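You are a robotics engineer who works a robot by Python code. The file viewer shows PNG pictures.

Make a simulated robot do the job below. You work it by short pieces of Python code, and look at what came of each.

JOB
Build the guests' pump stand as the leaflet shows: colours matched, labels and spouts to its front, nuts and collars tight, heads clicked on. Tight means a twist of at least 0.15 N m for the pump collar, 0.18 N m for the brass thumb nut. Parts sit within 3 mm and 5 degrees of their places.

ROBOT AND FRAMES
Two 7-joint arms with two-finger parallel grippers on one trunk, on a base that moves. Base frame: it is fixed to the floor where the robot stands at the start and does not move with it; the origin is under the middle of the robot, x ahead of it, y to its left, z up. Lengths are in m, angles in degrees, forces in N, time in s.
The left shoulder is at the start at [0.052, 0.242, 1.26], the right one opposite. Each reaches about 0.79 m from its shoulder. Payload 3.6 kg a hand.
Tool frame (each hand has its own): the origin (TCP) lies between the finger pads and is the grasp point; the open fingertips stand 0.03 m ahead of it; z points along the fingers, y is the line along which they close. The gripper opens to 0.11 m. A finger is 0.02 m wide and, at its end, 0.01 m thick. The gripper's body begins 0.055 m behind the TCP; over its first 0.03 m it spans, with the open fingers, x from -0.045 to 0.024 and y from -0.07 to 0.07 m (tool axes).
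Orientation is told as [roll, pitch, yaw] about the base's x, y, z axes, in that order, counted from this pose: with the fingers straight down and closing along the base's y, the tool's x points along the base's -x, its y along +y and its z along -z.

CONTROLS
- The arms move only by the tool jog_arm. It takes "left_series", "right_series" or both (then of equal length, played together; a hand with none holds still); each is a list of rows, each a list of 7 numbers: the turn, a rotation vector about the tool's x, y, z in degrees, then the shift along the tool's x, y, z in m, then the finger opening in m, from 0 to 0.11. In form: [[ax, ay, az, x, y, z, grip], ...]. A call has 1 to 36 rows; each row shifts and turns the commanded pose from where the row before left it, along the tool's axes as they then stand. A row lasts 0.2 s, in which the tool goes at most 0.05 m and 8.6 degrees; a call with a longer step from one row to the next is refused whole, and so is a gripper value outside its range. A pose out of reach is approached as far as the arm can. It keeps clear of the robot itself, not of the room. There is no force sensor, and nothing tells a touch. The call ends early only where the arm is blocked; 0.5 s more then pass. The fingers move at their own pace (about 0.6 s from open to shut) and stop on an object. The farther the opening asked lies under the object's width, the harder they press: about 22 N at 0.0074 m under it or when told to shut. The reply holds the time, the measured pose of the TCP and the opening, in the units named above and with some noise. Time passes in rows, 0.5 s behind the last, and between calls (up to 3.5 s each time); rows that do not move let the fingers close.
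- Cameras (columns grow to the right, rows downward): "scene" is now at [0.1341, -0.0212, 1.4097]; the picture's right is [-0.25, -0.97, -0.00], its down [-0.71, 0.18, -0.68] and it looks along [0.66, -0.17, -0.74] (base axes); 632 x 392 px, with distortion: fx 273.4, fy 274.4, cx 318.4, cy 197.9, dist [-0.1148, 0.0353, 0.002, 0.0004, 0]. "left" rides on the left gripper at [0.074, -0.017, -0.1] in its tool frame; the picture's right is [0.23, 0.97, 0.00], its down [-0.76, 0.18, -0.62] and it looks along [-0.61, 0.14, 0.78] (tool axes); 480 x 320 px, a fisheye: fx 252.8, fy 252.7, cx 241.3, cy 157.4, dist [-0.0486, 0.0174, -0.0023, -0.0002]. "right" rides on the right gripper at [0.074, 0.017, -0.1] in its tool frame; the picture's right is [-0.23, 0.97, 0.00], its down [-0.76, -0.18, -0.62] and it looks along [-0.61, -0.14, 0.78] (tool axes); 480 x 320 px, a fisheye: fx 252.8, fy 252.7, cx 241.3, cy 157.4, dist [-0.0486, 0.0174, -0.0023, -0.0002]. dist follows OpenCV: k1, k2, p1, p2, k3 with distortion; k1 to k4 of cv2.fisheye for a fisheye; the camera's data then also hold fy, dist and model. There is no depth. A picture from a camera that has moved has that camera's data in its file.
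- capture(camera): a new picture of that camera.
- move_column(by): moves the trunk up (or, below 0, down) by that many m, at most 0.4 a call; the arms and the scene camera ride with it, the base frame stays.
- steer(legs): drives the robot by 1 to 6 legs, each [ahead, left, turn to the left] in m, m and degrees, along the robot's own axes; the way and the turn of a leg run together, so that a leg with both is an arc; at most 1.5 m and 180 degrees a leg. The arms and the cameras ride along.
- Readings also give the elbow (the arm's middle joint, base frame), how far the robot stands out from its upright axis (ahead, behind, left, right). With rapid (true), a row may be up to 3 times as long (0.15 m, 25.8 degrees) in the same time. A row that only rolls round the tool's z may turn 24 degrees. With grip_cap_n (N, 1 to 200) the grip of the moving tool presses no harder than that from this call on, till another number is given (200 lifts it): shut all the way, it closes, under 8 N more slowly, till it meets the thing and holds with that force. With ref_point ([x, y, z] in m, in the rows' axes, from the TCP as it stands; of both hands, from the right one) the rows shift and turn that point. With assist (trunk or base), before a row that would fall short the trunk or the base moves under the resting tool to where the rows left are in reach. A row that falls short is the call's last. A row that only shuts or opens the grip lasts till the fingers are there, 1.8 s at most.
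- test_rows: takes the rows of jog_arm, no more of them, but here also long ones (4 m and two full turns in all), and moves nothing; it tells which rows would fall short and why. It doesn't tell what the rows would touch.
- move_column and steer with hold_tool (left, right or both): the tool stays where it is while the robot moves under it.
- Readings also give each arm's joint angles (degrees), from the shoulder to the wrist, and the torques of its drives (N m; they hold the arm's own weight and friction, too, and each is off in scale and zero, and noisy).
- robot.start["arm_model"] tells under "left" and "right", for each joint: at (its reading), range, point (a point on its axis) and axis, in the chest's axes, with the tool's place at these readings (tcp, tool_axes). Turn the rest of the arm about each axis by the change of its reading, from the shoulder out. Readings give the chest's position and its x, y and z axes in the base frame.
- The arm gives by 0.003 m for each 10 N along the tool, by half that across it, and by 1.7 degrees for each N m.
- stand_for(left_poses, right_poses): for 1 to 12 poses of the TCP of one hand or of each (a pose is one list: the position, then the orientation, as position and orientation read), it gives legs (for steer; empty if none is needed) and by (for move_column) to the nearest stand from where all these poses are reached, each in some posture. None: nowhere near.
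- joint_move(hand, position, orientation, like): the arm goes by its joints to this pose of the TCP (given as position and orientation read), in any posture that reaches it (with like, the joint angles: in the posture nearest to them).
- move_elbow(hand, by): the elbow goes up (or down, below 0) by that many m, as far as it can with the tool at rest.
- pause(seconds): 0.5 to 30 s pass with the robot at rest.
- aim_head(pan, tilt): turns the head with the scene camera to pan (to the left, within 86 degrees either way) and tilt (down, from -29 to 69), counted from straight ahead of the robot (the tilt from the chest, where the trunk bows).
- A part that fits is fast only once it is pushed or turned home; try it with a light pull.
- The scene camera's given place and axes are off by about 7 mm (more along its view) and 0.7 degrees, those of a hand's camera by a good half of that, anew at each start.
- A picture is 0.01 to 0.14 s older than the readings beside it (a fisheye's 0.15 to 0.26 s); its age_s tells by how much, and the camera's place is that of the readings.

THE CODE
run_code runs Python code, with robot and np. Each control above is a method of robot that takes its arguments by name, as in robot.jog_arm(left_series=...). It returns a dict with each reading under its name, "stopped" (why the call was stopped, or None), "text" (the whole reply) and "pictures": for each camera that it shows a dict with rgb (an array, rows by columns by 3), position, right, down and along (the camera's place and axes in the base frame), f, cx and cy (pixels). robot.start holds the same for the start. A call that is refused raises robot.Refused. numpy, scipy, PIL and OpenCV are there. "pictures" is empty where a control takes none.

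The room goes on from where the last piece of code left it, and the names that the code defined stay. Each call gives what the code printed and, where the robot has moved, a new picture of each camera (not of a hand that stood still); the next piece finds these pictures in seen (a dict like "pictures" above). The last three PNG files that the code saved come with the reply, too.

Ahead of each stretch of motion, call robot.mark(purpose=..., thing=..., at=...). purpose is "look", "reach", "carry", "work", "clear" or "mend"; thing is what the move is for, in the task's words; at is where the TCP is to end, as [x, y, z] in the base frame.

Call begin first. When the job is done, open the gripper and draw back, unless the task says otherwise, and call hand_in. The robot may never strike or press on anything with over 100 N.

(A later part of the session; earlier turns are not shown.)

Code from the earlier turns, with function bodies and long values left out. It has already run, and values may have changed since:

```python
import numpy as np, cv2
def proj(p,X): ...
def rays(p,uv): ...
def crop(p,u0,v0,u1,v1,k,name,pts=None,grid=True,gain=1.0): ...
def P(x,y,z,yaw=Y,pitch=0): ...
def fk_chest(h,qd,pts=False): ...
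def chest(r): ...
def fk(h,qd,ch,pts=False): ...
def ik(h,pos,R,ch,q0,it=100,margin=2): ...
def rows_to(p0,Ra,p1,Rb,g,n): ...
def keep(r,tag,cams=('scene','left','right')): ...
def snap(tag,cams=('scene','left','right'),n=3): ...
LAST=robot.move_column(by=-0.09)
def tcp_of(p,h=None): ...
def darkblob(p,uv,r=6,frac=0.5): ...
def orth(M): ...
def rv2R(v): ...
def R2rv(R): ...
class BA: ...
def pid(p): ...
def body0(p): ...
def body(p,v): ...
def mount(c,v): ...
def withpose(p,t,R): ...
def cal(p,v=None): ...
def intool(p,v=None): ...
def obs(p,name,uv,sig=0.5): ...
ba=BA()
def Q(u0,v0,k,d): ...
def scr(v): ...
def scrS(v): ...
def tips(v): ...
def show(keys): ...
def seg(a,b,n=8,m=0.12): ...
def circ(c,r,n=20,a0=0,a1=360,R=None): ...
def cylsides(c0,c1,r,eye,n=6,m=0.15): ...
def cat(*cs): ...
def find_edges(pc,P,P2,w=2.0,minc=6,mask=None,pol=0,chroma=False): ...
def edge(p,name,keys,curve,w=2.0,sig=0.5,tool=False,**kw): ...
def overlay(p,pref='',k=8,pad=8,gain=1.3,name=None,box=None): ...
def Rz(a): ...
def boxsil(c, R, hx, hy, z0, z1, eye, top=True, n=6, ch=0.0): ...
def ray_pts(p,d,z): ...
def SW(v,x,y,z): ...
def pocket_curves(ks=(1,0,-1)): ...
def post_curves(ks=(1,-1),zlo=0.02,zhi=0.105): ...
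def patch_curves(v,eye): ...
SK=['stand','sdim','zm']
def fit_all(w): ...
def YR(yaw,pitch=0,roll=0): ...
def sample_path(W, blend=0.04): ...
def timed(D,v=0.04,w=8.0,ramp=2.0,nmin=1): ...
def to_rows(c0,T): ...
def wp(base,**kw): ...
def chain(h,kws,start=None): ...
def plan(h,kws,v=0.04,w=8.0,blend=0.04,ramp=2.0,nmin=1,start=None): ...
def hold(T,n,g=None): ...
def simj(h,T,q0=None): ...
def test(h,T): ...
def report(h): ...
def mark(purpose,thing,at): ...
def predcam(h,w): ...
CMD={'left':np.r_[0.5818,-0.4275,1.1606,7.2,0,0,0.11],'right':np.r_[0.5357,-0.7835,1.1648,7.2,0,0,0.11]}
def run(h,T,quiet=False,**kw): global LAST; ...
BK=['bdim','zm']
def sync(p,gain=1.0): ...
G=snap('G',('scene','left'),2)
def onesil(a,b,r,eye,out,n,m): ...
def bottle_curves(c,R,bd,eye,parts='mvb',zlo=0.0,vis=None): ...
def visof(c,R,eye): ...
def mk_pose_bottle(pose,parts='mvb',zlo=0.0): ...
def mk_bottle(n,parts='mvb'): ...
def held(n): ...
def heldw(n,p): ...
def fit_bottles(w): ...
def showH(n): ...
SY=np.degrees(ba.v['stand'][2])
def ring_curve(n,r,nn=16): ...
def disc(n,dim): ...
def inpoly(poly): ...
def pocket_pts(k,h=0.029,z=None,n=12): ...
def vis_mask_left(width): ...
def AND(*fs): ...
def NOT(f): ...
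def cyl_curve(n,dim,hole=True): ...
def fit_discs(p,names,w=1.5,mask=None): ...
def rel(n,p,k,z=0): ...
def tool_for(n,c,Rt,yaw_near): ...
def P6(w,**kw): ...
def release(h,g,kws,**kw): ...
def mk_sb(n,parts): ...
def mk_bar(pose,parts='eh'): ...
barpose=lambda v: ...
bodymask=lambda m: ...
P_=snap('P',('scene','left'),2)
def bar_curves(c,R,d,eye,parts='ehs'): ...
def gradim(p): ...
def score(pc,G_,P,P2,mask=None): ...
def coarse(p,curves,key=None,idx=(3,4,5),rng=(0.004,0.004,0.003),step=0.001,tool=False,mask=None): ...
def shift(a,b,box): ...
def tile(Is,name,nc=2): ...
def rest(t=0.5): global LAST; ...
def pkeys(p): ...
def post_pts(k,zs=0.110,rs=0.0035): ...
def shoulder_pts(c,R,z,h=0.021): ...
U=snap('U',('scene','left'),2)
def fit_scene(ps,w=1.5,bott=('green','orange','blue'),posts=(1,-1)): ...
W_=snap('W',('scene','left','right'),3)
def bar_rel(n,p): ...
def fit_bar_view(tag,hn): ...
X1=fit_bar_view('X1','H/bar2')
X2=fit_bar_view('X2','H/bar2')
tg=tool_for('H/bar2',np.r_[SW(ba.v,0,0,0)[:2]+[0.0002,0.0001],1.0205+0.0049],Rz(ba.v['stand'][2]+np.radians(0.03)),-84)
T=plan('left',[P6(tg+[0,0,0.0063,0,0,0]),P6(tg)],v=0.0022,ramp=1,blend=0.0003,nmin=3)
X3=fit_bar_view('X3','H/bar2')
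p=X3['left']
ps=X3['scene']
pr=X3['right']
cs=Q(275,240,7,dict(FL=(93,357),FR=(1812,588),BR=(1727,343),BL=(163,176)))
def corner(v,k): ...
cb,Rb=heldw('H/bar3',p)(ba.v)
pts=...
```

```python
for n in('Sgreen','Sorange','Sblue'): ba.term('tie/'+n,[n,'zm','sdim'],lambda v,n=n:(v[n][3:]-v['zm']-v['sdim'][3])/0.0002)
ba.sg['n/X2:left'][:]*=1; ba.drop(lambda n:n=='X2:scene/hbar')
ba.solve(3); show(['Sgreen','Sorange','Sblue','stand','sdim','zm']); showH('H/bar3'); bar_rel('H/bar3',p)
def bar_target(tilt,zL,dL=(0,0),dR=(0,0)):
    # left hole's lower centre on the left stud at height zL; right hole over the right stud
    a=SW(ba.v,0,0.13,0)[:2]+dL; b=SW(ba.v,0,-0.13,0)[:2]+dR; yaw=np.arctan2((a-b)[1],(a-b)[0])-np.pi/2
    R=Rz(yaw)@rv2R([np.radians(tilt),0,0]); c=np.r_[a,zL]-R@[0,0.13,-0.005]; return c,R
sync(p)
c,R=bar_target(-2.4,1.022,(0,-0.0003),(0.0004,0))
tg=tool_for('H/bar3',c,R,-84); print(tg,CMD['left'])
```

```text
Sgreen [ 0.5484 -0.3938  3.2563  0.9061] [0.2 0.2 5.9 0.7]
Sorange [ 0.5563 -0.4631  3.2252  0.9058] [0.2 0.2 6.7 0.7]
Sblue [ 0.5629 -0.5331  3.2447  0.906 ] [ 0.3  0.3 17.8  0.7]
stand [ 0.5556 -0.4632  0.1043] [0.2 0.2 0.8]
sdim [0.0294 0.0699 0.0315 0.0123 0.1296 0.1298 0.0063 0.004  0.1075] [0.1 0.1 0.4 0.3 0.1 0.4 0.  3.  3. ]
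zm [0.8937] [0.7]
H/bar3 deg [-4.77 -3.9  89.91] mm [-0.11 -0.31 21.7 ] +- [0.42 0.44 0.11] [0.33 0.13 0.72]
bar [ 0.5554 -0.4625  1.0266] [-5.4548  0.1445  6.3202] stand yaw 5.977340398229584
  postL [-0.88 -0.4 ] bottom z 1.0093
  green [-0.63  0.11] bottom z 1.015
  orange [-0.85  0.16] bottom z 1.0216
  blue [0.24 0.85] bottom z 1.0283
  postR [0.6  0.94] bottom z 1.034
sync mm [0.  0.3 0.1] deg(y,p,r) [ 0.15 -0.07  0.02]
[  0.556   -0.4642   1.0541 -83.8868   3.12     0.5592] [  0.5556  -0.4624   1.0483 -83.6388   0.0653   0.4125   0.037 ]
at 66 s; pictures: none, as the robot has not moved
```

```python
mark('mend','bar',tg)
T=plan('left',[P6(tg)],v=0.003,w=1.5,ramp=1,nmin=3); print(len(T)); run('left',T,quiet=True); rest()
def fit_bar_view(tag,hn,prev):
    X=snap(tag,('scene','left','right'),2); p=X['left']; ps=X['scene']; pr=X['right']; pkeys(pr); ba.sg['n/'+pid(pr)][:3]=np.radians(0.2)
    ba.add(hn,ba.v[prev],np.r_[np.radians([4,4,1]),0.003,0.0005,0.003]); ba.p0[hn][4]=0
    coarse(p,[cyl_curve('nut2','ndim'),cyl_curve('col2','cdim')],rng=(0.002,0.002,0.003))
    smask=NOT(inpoly([(385,220),(470,220),(455,310),(420,335),(380,335)]))
    edge(ps,'spatch',SK+['patch'],patch_curves,1.5,chroma=True); ba.solve(2,free=['n/'+pid(ps)])
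    G_=gradim(ps); best=(-1,); v0=ba.v[hn].copy(); pc=cal(ps)
    for a in np.radians(np.arange(-5,5.1,0.25)):
        for dz in np.arange(-0.003,0.0031,0.001):
            ba.v[hn][:3]=R2rv(rv2R(v0[:3])@rv2R([a,0,0])); ba.v[hn][5]=v0[5]+dz
            P,P2=mk_bar(heldw(hn,p),'e')(ba.v,pc['position']); ok=smask(proj(pc,P)); sc=score(pc,G_,P[ok],P2[ok])/ok.sum()
            if sc>best[0]: best=(sc,ba.v[hn].copy())
    ba.v[hn][:]=best[1]
    for w in(2,1.5,1.2):
        fit_discs(p,['col2','nut2'],w)
        edge(p,'spatch',SK+['patch'],patch_curves,w,chroma=True,mask=inpoly([(175,0),(217,0),(201,93),(175,93)]))
        edge(p,'egreen',['Sgreen']+BK,mk_sb('Sgreen','m'),w); edge(p,'eorange',['Sorange']+BK,mk_sb('Sorange','m'),w)
        edge(p,'hbar',[hn,'pdim'],mk_bar(held(hn),'e'),w,tool=True,mask=vis_mask_left(0.046),minc=4)
        edge(ps,'spatch',SK+['patch'],patch_curves,w,chroma=True); edge(ps,'spost',SK,post_curves((1,-1),0.02,0.07),w)
        edge(ps,'hbar',[hn,'pdim']+pkeys(p),mk_bar(heldw(hn,p),'e'),w,mask=smask)
        edge(pr,'spatch',SK+['patch'],patch_curves,w,chroma=True); edge(pr,'spost',SK,post_curves((-1,),0.02,0.08),w)
        if w<2: edge(pr,'hbar',[hn,'pdim']+pkeys(p),mk_bar(heldw(hn,p),'e'),w,mask=lambda m:m[:,0]<445)
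        ba.solve(3,free=['n/'+pid(p),'n/'+pid(ps),'n/'+pid(pr),hn])
    showH(hn); show(['n/'+pid(p)]); bar_rel(hn,p); overlay(ps,'hbar',7,name='a.png',box=(275,240,545,350),gain=1.6); return X
X4=fit_bar_view('X4','H/bar4','H/bar3')
```

```text
4
t67.4 left cmd [ 0.556  -0.4642  1.0541] [-83.9   3.1   0.6] err mm [ 0.  -0.4  0.5] deg [ 0.5  0.3 -0.2] w 0.0454 stop None
    q [130.2, 3.2, -106.3, 101.8, 144.8, -89.9, 24.8] tq [12.55, 0.47, 4.42, -3.48, 0.07, -0.03, 0.29] chest z 1.1696 elb [0.4931, -0.2086, 1.3233]
coarse n/X4:left [0. 0. 1.]
H/bar4 deg [-4.84 -3.84 90.06] mm [-0.43 -0.47 21.35] +- [0.39 0.42 0.09] [0.27 0.09 0.32]
n/X4:left [ 0.0083 -0.0352 -0.0172] [ 0.4519 -0.005  -0.198 ] +- [0.06 0.04 0.05] [0.1 0.1 0.2]
bar [ 0.5561 -0.4639  1.0323] [-1.8162  0.3188  6.0734] stand yaw 5.977340398229584
  postL [ 0.28 -0.99] bottom z 1.0232
  green [ 0.29 -0.74] bottom z 1.0251
  orange [-0.2  -1.01] bottom z 1.0273
  blue [ 0.62 -0.63] bottom z 1.0295
  postR [ 0.74 -0.8 ] bottom z 1.0314
at 67 s; pictures: scene, left, a.png
```

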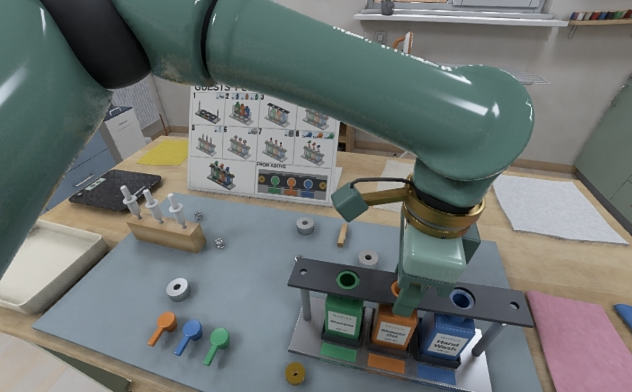

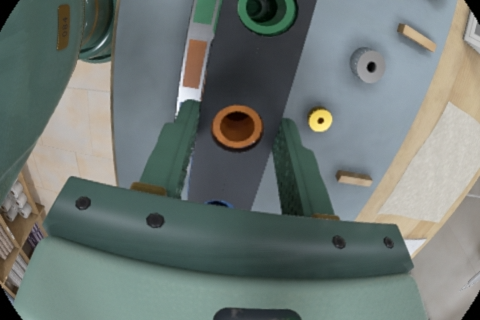

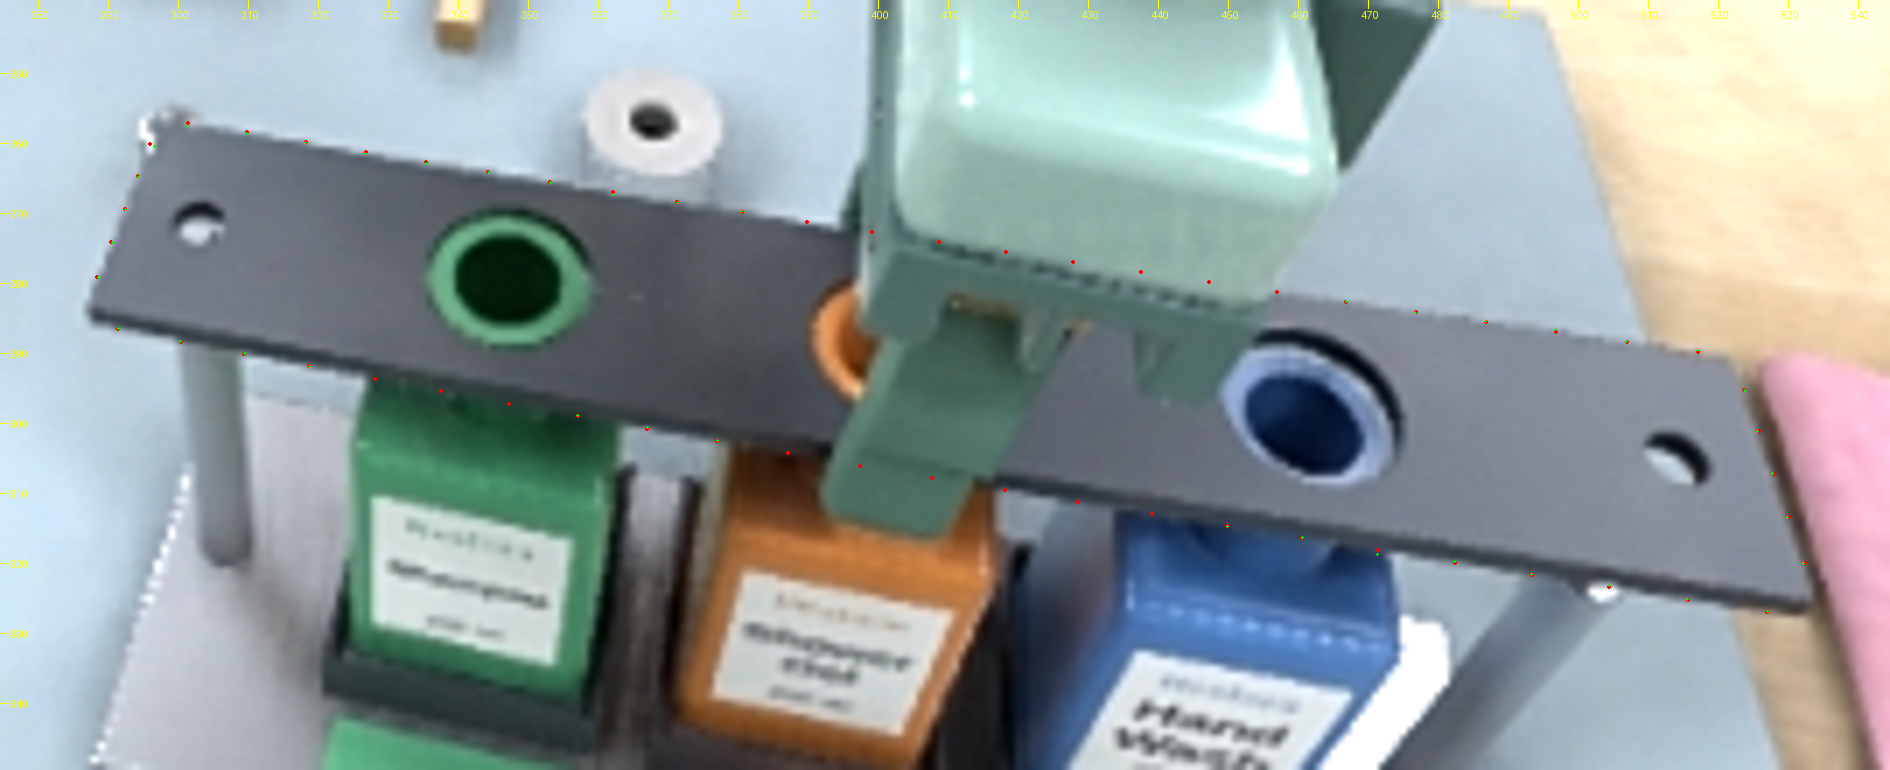

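```python
p=X4['left']; sync(p)
c,R=bar_target(-1.5,1.0228,(0.0001,-0.0004),(0.0003,0)); t1=tool_for('H/bar4',c,R,-84)
c,R=bar_target(0,1.021,(0.0001,-0.0003),(0.0002,0)); tg=tool_for('H/bar4',c,R,-84); print(t1,tg,CMD['left'])
T=plan('left',[P6(t1),P6(tg)],v=0.002,w=0.8,ramp=1,nmin=3,blend=0.0003); print(len(T)); run('left',T,quiet=True); rest()
X5=fit_bar_view('X5','H/bar5','H/bar4')
```

```text
sync mm [ 0.6 -0.6 -0.5] deg(y,p,r) [-0.17  0.59 -0.25]
[  0.5561  -0.4645   1.0525 -84.0789   4.0228   0.6319] [  0.5562  -0.4651   1.0473 -84.1034   5.5228   0.629 ] [  0.5566  -0.4649   1.0537 -84.0566   3.7059   0.313    0.037 ]
5
t69.2 left cmd [ 0.5562 -0.4651  1.0473] [-84.1   5.5   0.6] err mm [-1.5 -0.2  0.4] deg [-0.2 -0.2 -0.1] w 0.0454 stop None
    q [130.2, 1.8, -107.1, 101.4, 144.6, -90.4, 25.4] tq [12.77, 1.11, 4.19, -3.51, -0.4, -0.27, 0.06] chest z 1.1697 elb [0.4929, -0.2101, 1.3194]
coarse n/X5:left [0. 0. 1.]
H/bar5 deg [-4.22 -3.9  90.22] mm [-0.45 -0.86 20.48] +- [0.42 0.44 0.1 ] [0.27 0.1  0.32]
n/X5:left [ 0.0887 -0.0017  0.0123] [ 0.8131 -0.5557 -0.2423] +- [0.06 0.04 0.05] [0.1 0.1 0.2]
bar [ 0.5554 -0.464   1.0269] [ 0.1841 -0.6355  6.0869] stand yaw 5.977340398229584
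  postL [-0.43 -0.83] bottom z 1.0223
  green [-0.41 -0.61] bottom z 1.0221
  orange [-0.89 -0.92] bottom z 1.0219
  blue [-0.06 -0.57] bottom z 1.0217
  postR [ 0.07 -0.78] bottom z 1.0215
at 69 s; pictures: scene, left, a.png
```

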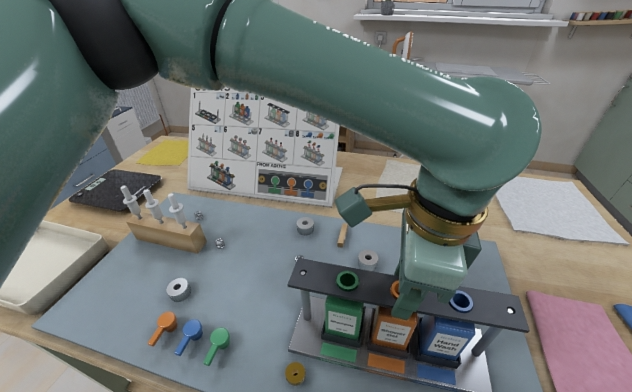

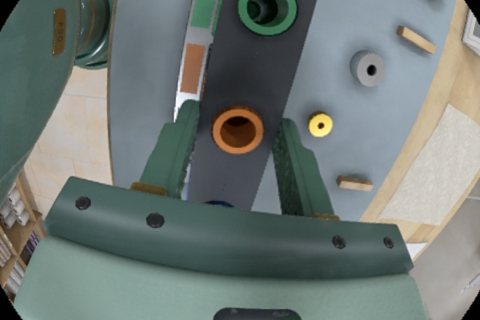

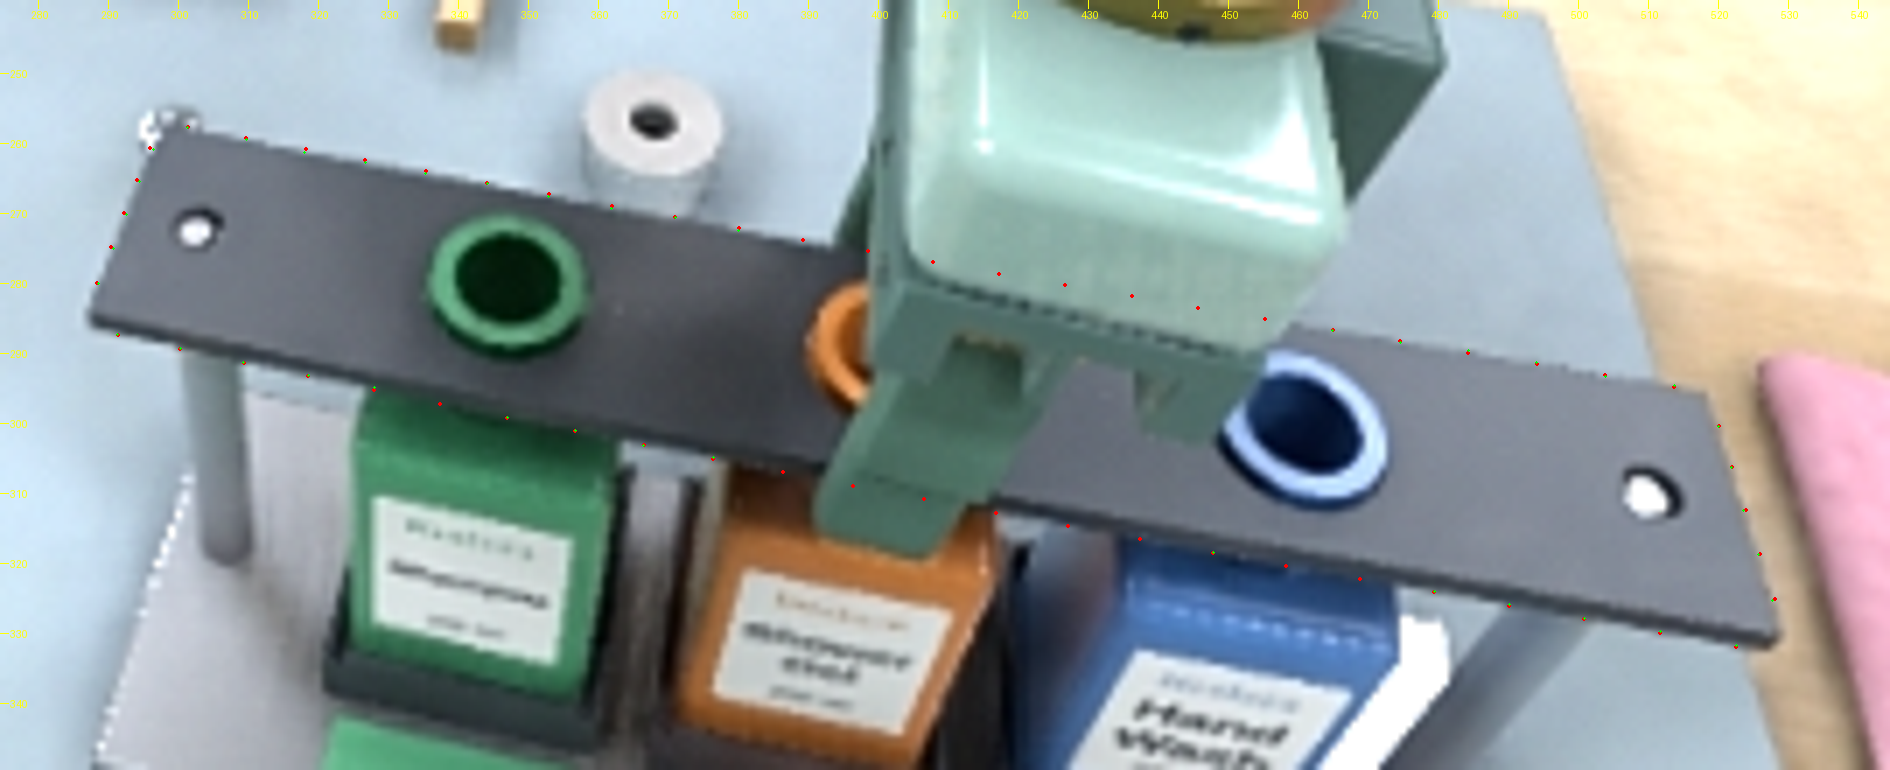

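```python
p=X5['left']; sync(p)
mark('carry','bar',wp(CMD['left'],dz=-0.0152))
T=plan('left',[dict(d=[0.0002,0.0005,-0.004]),dict(dz=-0.0112)],v=0.005,ramp=1,blend=0.001); run('left',T)
Y1=snap('Y1',('scene',),1); crop(Y1['scene'],275,240,545,370,7,'b.png',gain=1.6)
```

```text
sync mm [-0.1 -0.3  0. ] deg(y,p,r) [-0.03 -0.17  0.2 ]
t70.4 left cmd [ 0.5563 -0.4649  1.0321] [-84.1   5.4   0.8] err mm [-1.   0.5  0.7] deg [-0.2  0.1 -0.3] w 0.0454 stop None
    q [128.6, 1.8, -108.0, 102.4, 141.9, -88.7, 25.7] tq [11.64, -0.14, 3.36, -3.16, 0.03, -0.29, 0.1] chest z 1.1697 elb [0.4984, -0.2115, 1.3125]
at 71 s; pictures: scene, left, b.png
```

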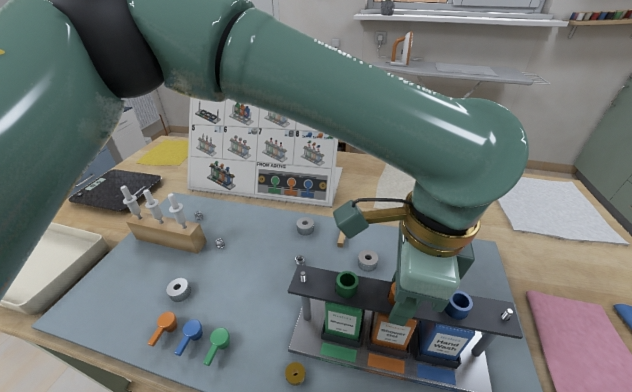

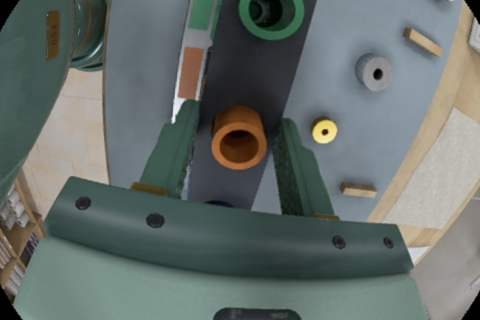

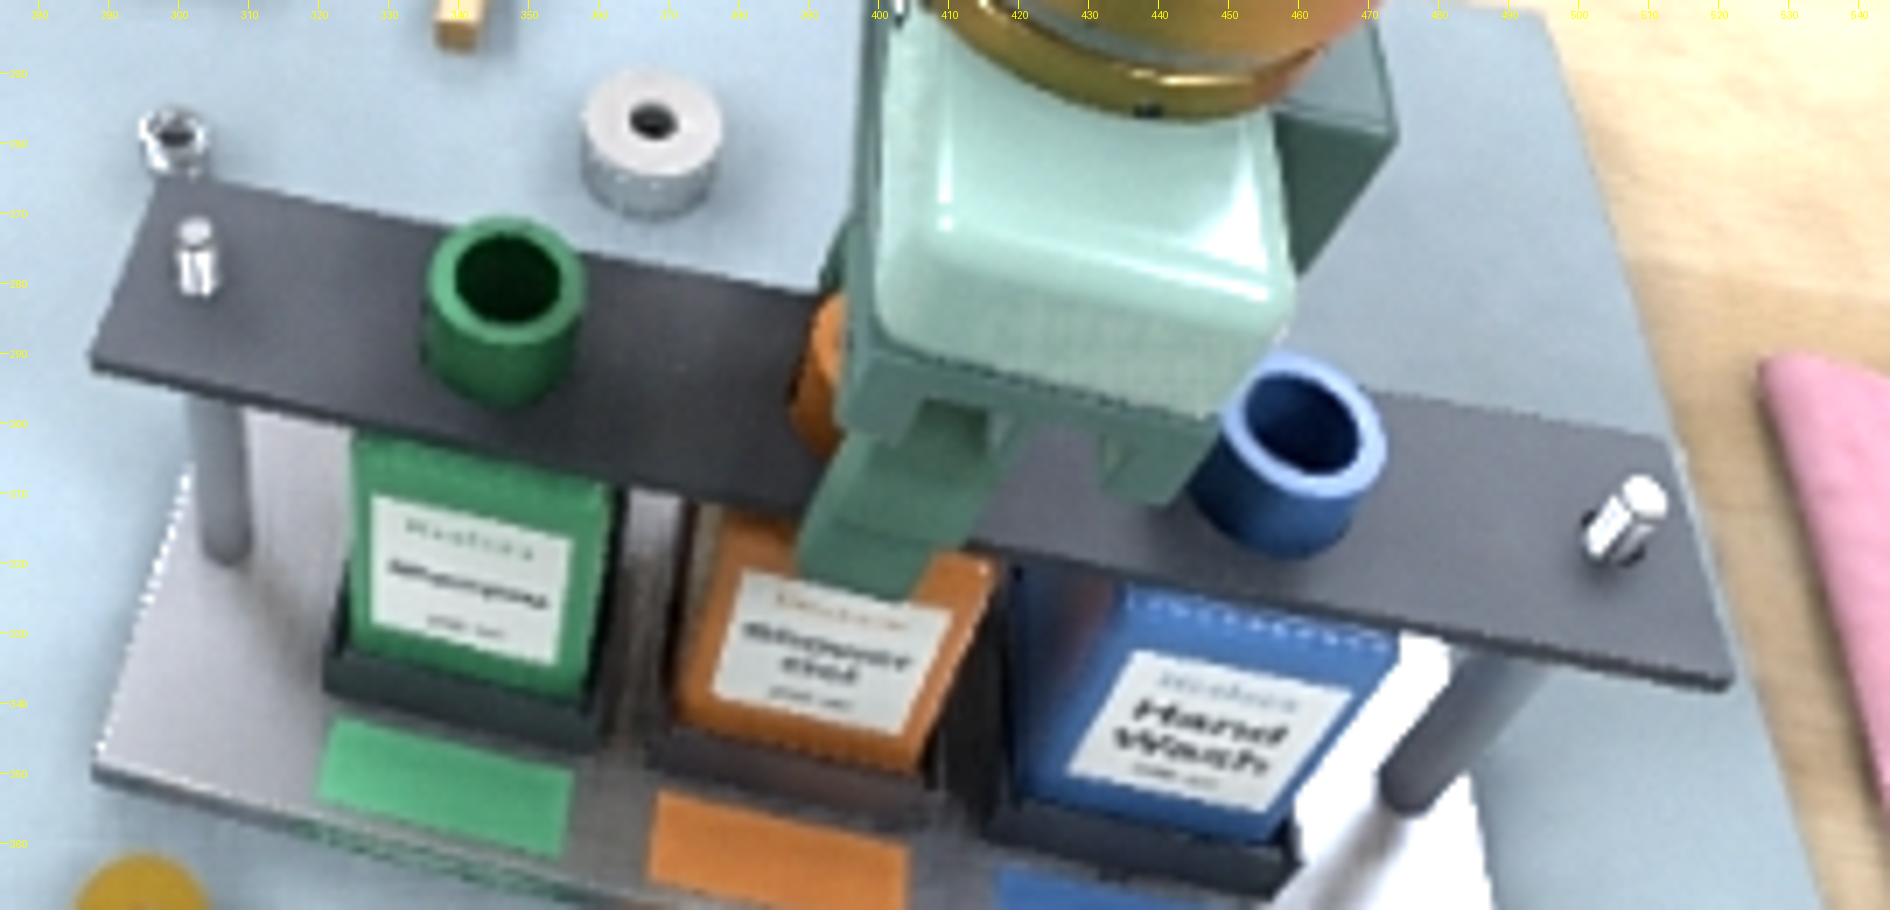

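```python
def gridpts(pl,ps,y=0):
    t,R=body(pl,ba.v); return proj(cal(ps),[t+R@[x,y,z] for x in np.arange(-0.08,0.121,0.02) for z in np.arange(-0.2,0.021,0.02)])
I1=crop(W_['scene'],300,120,520,320,5,None,pts=gridpts(W_['left'],W_['scene']),gain=1.4)
I2=crop(P_['scene'],160,90,320,280,5,None,pts=gridpts(P_['left'],P_['scene']),gain=1.4)
tile([I1,I2],'a.png')
def back(pl,ps,uv,y=0):
    t,R=body(pl,ba.v); pc=cal(ps); o=R.T@(pc['position']-t); d=R.T@rays(pc,uv)[0]; return o+d*(y-o[1])/d[1]
I1=crop(U['scene'],330,110,460,260,7,None,pts=gridpts(U['left'],U['scene']),gain=1.4)
I2=crop(G['scene'],180,90,300,230,7,None,pts=gridpts(G['left'],G['scene']),gain=1.4)
tile([I1,I2],'b.png')
```

```text
at 71 s; pictures: a.png, b.png
```

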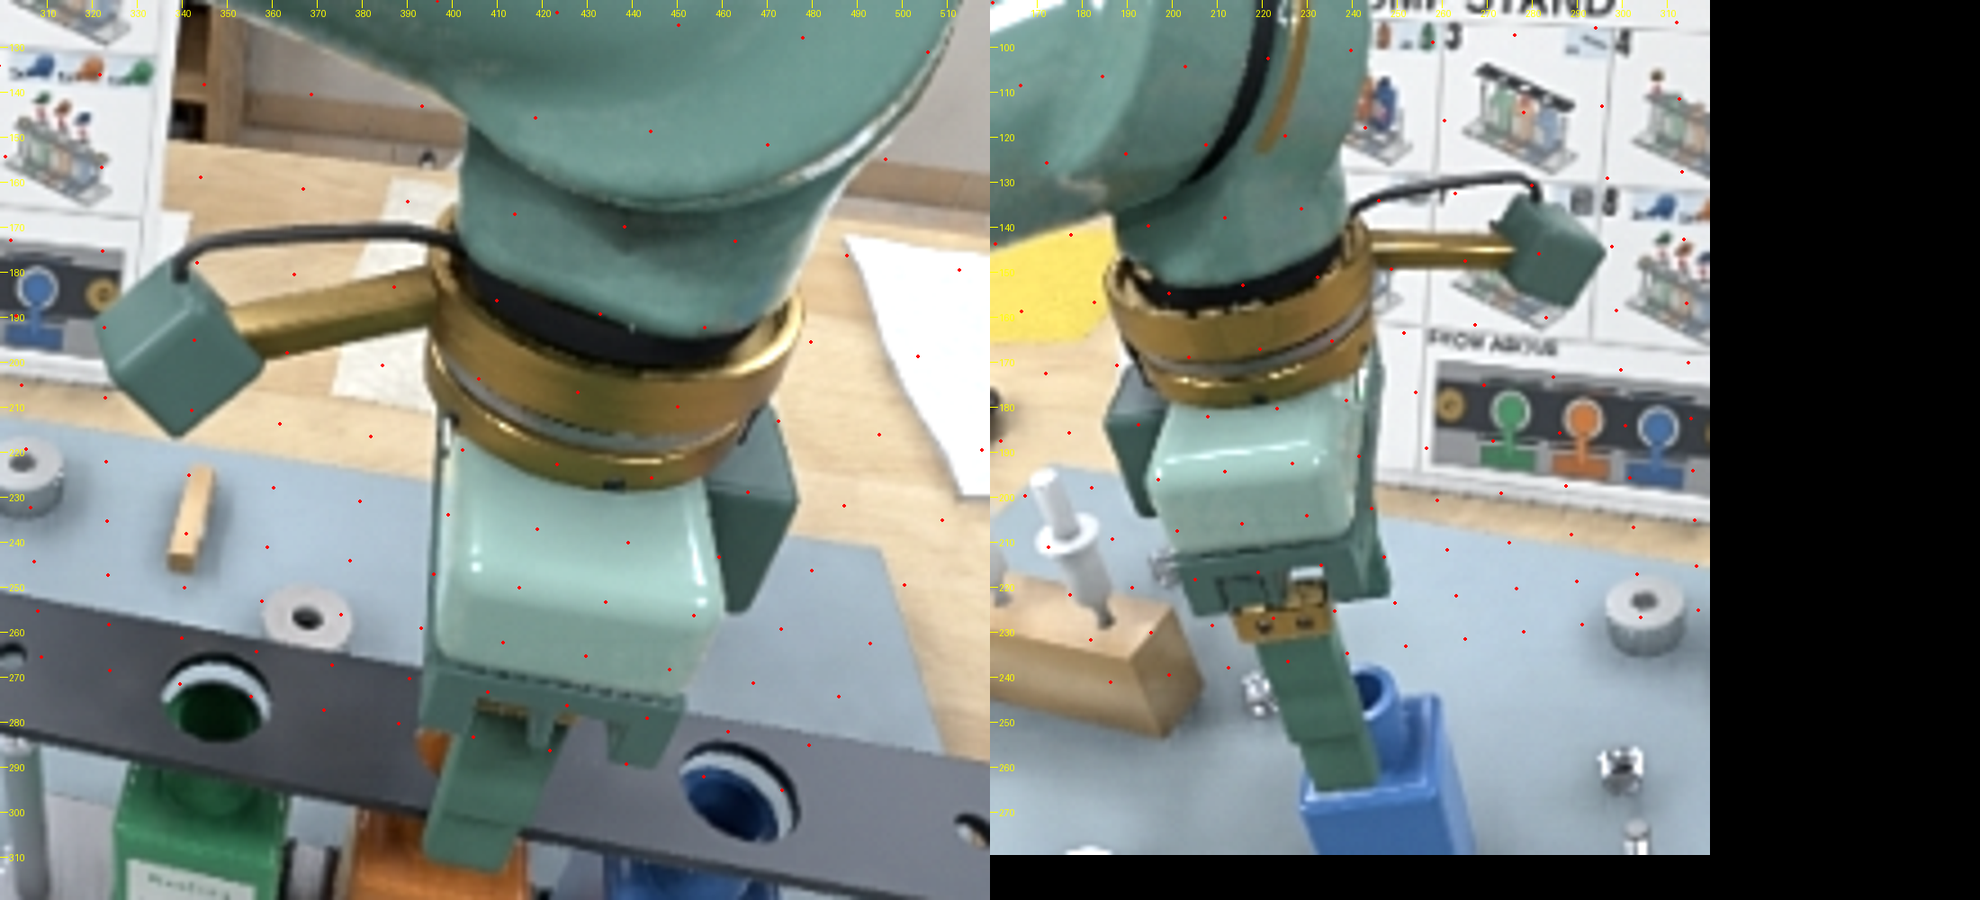

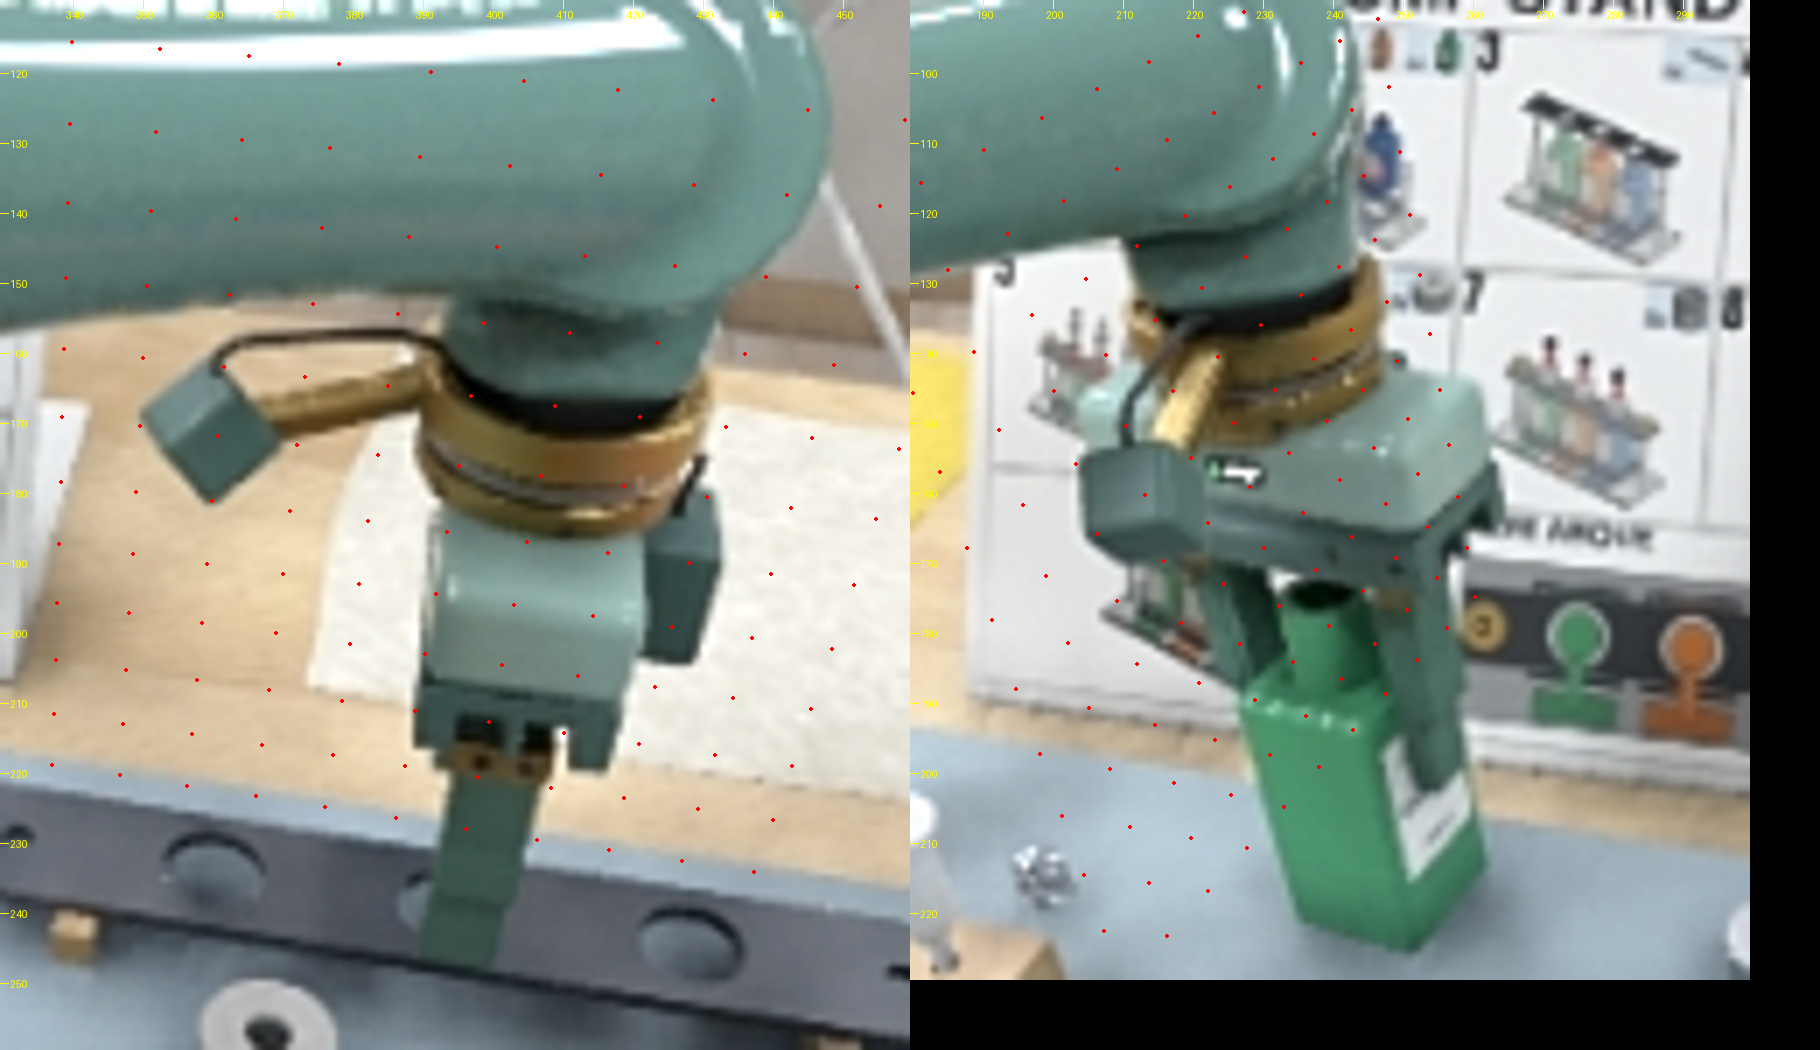

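```python
mark('clear','bar',[0.556,-0.464,1.085])
st=wp(CMD['left'],g=0.062)
run('left',np.vstack([st,plan('left',[dict(z=1.085,y=-0.462,pitch=0,roll=0)],start=st,v=0.03,ramp=1.5)]))
Y2=snap('Y2',('scene','left'),1)
n1=ba.v['nut1']
T=plan('left',[dict(p=[0.47,-0.39,1.095],yaw=-15,g=0.05),dict(p=[n1[0]-0.003,n1[1],1.075],yaw=SY),dict(p=[n1[0],n1[1],0.952],g=0.046)],v=0.035,w=8.3,blend=0.025)
print(len(T),test('left',T)); Qs,e=simj('left',T); print(Qs[-1].round(0),e)
crop(Y2['scene'],275,240,545,370,7,'b.png',gain=1.6)
```

```text
t72.2 left cmd [ 0.5563 -0.462   1.085 ] [-84.1   0.    0. ] err mm [-0.6  2.1 -0.3] deg [-0.2 -0.3 -0.3] w 0.0623 stop None
    q [131.8, 7.2, -103.0, 102.6, 147.0, -90.6, 23.2] tq [11.86, -0.23, 4.11, -3.33, 0.05, 0.1, 0.23] chest z 1.1696 elb [0.4849, -0.1858, 1.3258]
16 every row is in reach
[ 150.    2. -140.  139.  118.  -31.  106.] 7.119275167838554e-05
at 72 s; pictures: scene, left, b.png
```

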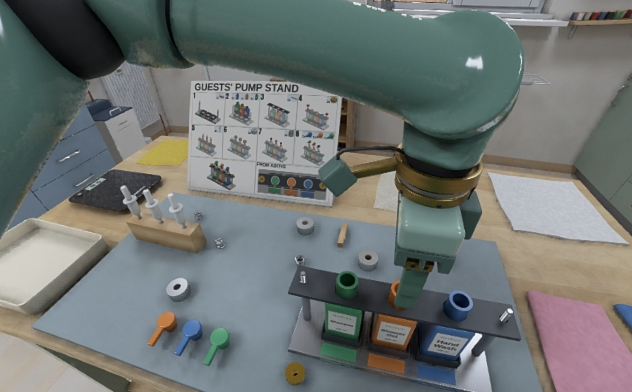

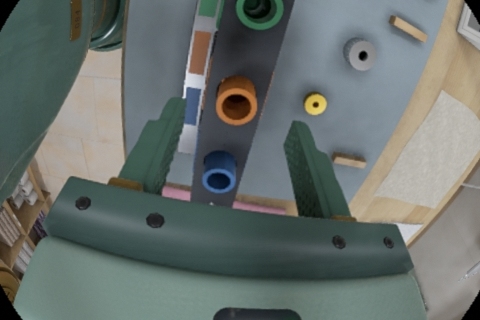

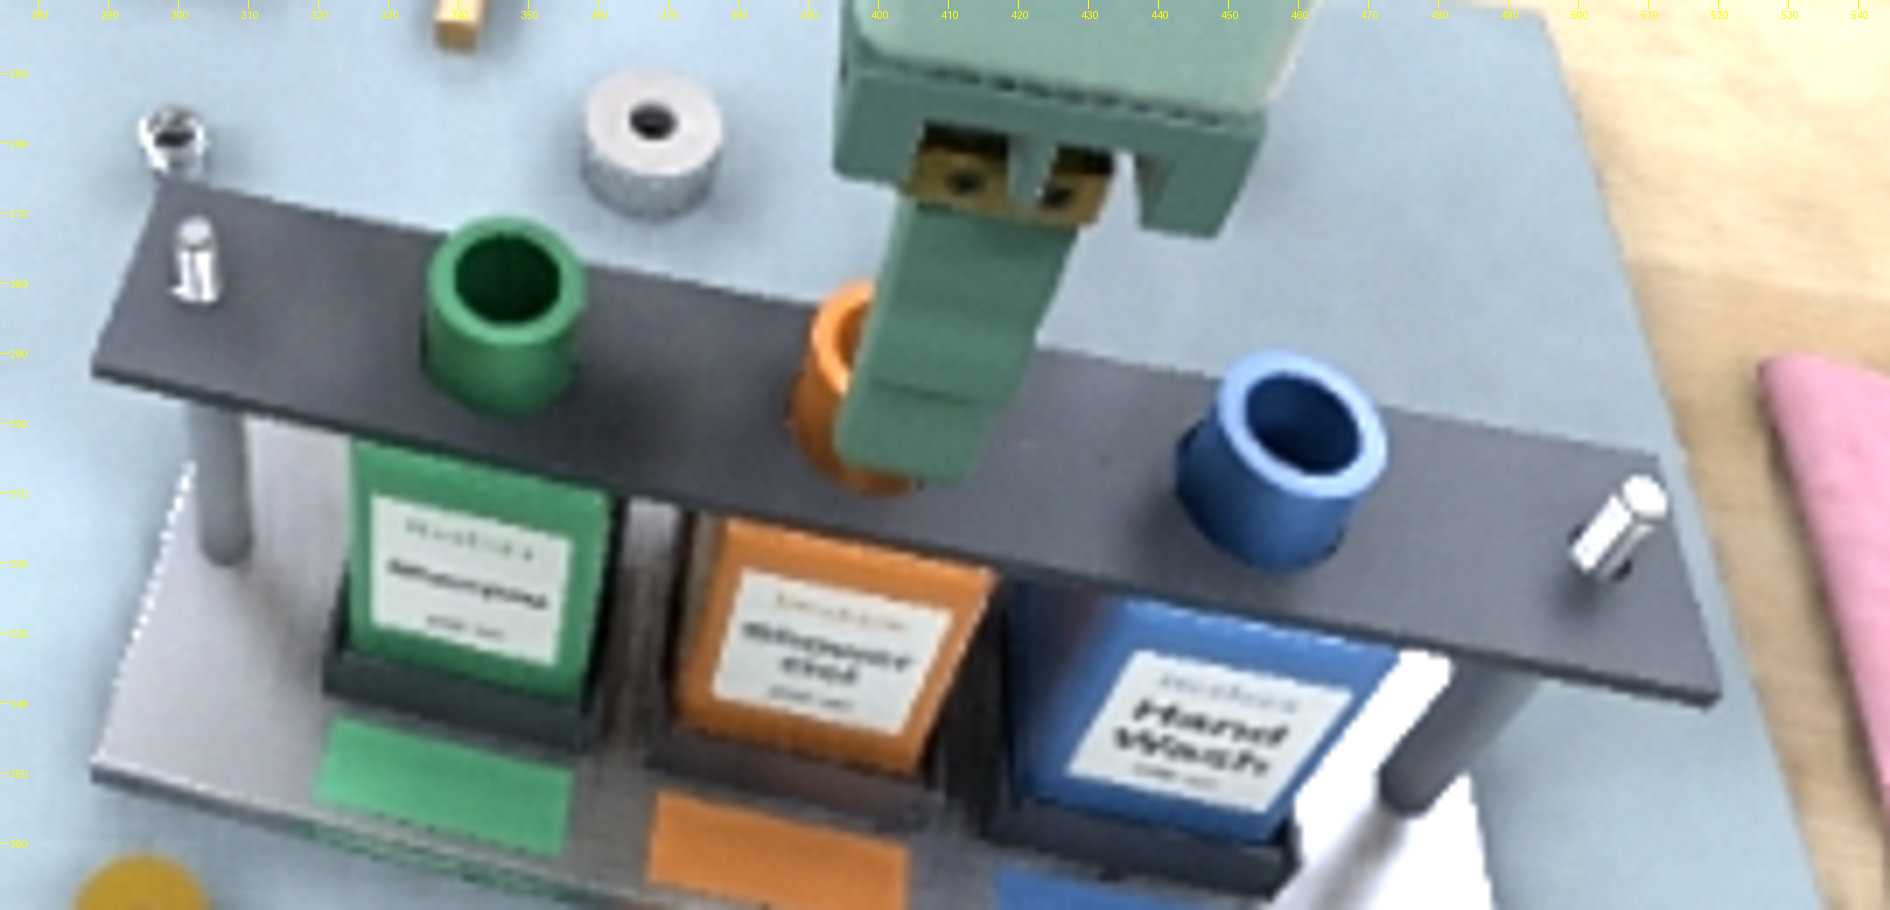

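```python
ps=Y2['scene']
ba.add('barS',[*SW(ba.v,0,0,0)[:2],1.0066,0,0,ba.v['stand'][2]],np.array([0.002,0.002,0.005,0.003,0.03,0.01]))
barS=lambda v:(v['barS'][:3],rv2R(v['barS'][3:]))
for w in(2,1.2):
    edge(ps,'spatch',SK+['patch'],patch_curves,w,chroma=True); edge(ps,'spost',SK,post_curves((1,-1),0.02,0.07),w)
    edge(ps,'bar',['barS','pdim'],mk_bar(barS,'e'),w,mask=NOT(inpoly([(385,220),(470,220),(420,312),(385,312)])))
    ba.solve(3,free=['barS','n/Y2:scene'])
print(ba.v['barS'][:3],np.degrees(ba.v['barS'][3:]),ba.sd['barS'])
mark('reach','brass thumb nut',[n1[0],n1[1],0.926])
run('left',T,quiet=True); rest()
Z=snap('Z',('scene','left'),2)
```

```text
[ 0.556  -0.4626  1.0064] [0.0468 0.2473 5.6898] [0.0004 0.0003 0.0007 0.0029 0.0099 0.0026]
t76.3 left cmd [ 0.4575 -0.3497  0.952 ] [6. 0. 0.] err mm [-0.1  1.3  0.1] deg [-0.1 -0.1 -0.3] w 0.0461 stop None
    q [135.5, 15.8, -129.3, 138.9, 110.8, -54.7, 121.4] tq [10.46, -1.76, 2.22, -1.26, 0.13, 0.03, 0.26] chest z 1.1721 elb [0.4702, -0.1332, 1.3346]
at 76 s; pictures: scene, left
```

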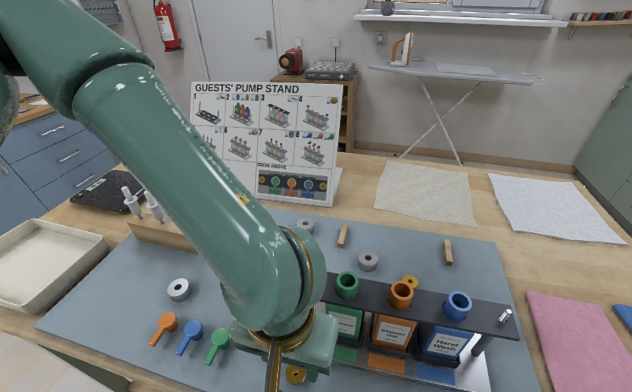

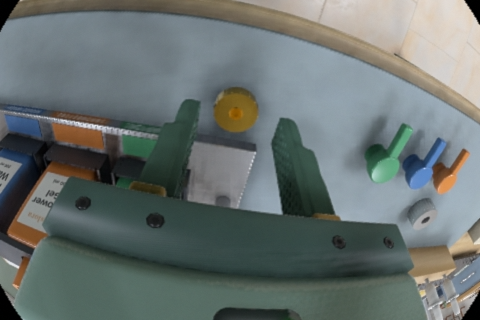

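```python
p=Z['left']
coarse(p,[cyl_curve('nut1','ndim'),cyl_curve('col1','cdim')],rng=(0.002,0.002,0.002))
for w in(2,1.2):
    fit_discs(p,['nut1','col1'],w); edge(p,'spatch',SK+['patch'],patch_curves,w,chroma=True,mask=vis_mask_left(0.046)); ba.solve(2)
show(['n/Z:left','nut1','ndim','zm','m/left']); ba.bad(1.8)
tile([overlay(p,'dnut1',12,box=(195,70,285,160),gain=1.6),crop(p,350,110,480,240,8,None,gain=1.3)],'a.png')
```

```text
coarse n/Z:left [ 0.  0. -1.]
n/Z:left [-0.0679  0.0289 -0.0162] [ 0.1364  0.2209 -0.866 ] +- [0.06 0.1  0.06] [0.3 0.3 0.3]
nut1 [ 0.4575 -0.3497  0.9094] [0.2 0.2 0.7]
ndim [0.0141 0.0038] [0. 0.]
zm [0.8938] [0.7]
m/left [0.1891 0.1405 0.3436] [ 1.517  -0.6271  0.3428] +- [0.04 0.04 0.04] [0.1 0.4 0.5]
  bad start:left/baseFL [-3.2  0.5]
  bad start:right/postL [0.4 3.1]
  bad C:left/postR [-2.4  0.9]
  bad tie/Sorange [-1.9]
at 76 s; pictures: a.png
```

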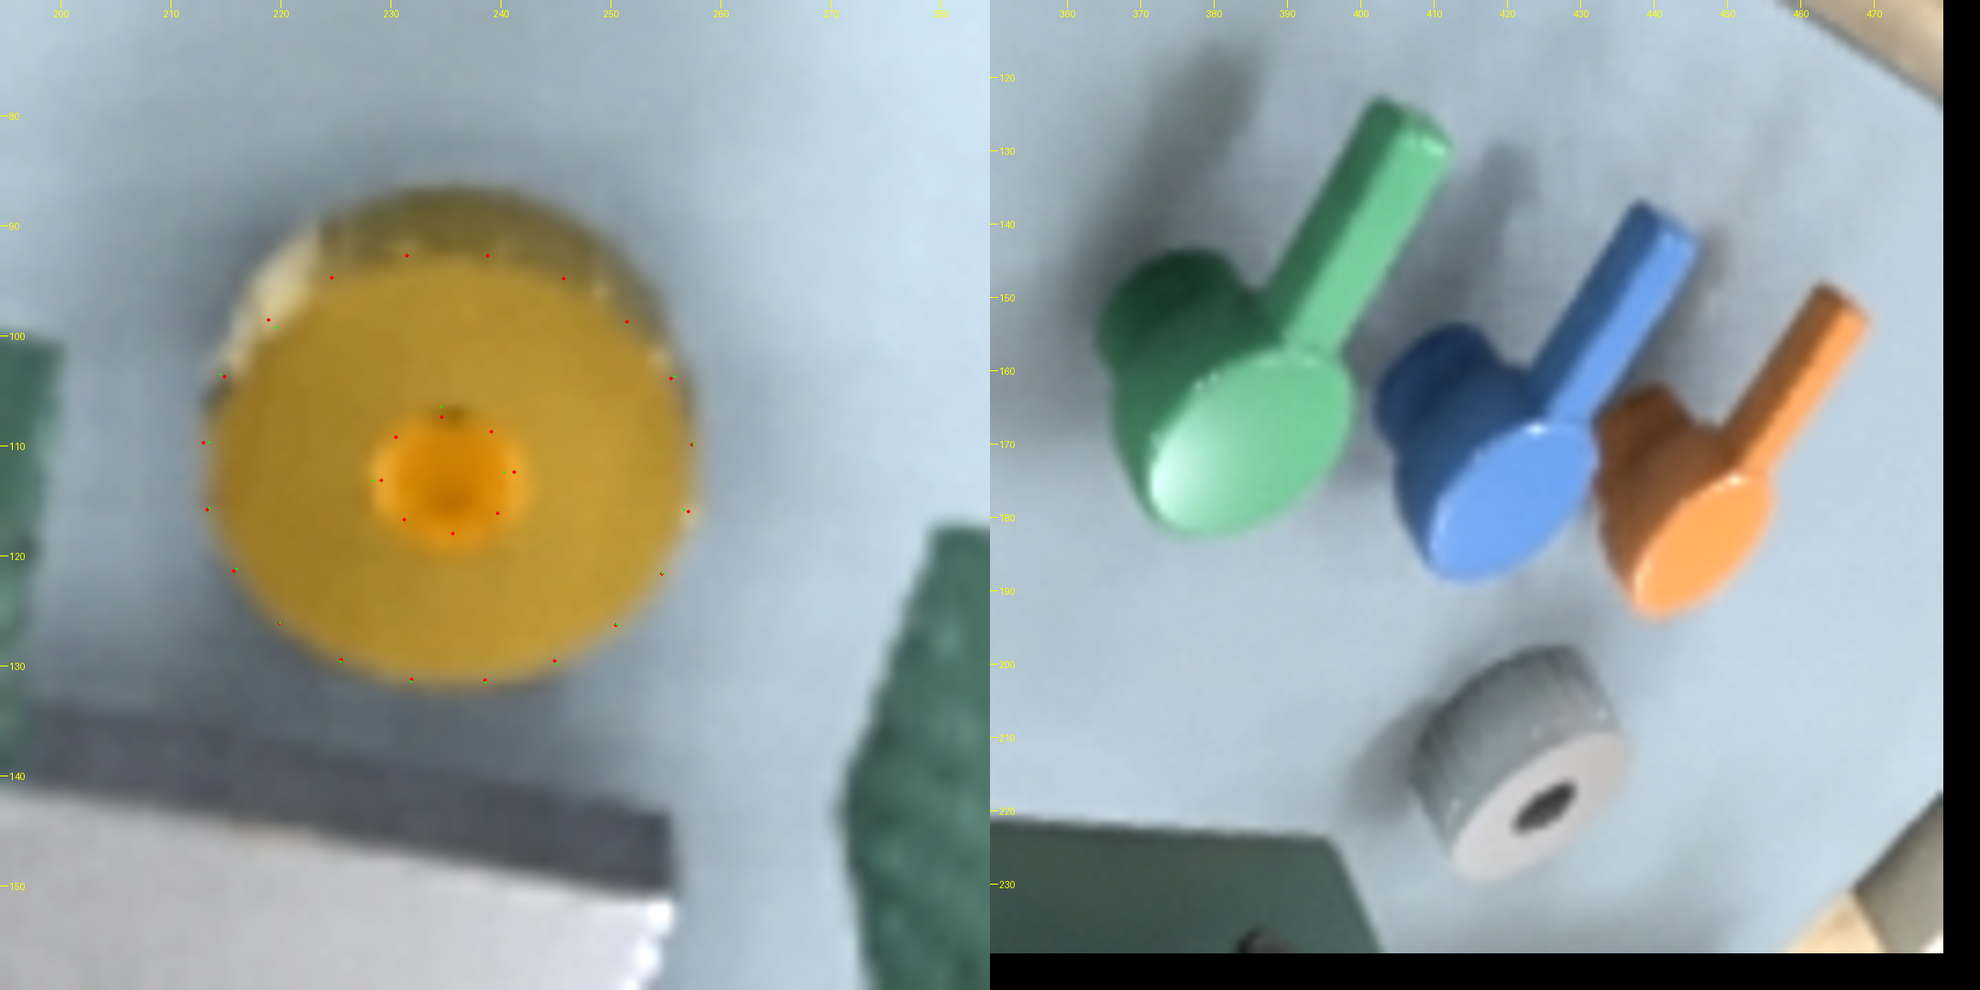

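```python
sync(p); n1=ba.v['nut1']
T=plan('left',[dict(p=[n1[0],n1[1],0.942],yaw=SY,pitch=0,roll=0,g=0.042),dict(z=0.9265,g=0.038)],v=0.012,blend=0.004,ramp=1.5)
run('left',hold(T,1,0.019))
assert 0.024<LAST['left_gripper_width']<0.031
AA=snap('AA',('left',),2)
ZST=ba.v['zm'][0]+0.1305
sL=SW(ba.v,0,0.1297,0); sR=SW(ba.v,0,-0.1297,0)
mark('carry','brass thumb nut',[sL[0],sL[1],1.056])
T=plan('left',[dict(z=1.0,x=n1[0]-0.002),dict(z=1.078,x=0.47,yaw=22),dict(p=[sL[0],sL[1],1.078],yaw=45),dict(z=ZST+0.0327+0.006)],v=0.035,w=8.3,blend=0.025)
print(len(T),test('left',T)); run('left',T,quiet=True); rest()
AB=snap('AB',('scene','left'),2)
```

```text
sync mm [-0.2  1.4 -0.9] deg(y,p,r) [-0.2  -0.06 -0.15]
t77.9 left cmd [ 0.4575 -0.3497  0.9265] [6. 0. 0.] err mm [ 1.1 -0.2  0.6] deg [0.  0.  0.2] w 0.0269 stop None
    q [131.7, 13.5, -131.5, 137.8, 104.6, -53.1, 125.3] tq [10.52, -2.37, 2.33, -0.9, 0.07, 0.07, 0.28] chest z 1.1721 elb [0.4824, -0.1433, 1.3153]
10 every row is in reach
t80.9 left cmd [ 0.5421 -0.3343  1.063 ] [45.  0.  0.] err mm [-1.5 -1.6  3.4] deg [ 0.1  0.1 -0.4] w 0.0269 stop None
    q [144.3, 24.5, -122.0, 120.5, 144.4, -75.9, 135.4] tq [11.09, -2.32, 3.43, -3.9, 0.09, 0.05, 0.27] chest z 1.1722 elb [0.4247, -0.096, 1.3663]
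at 81 s; pictures: scene, left
```

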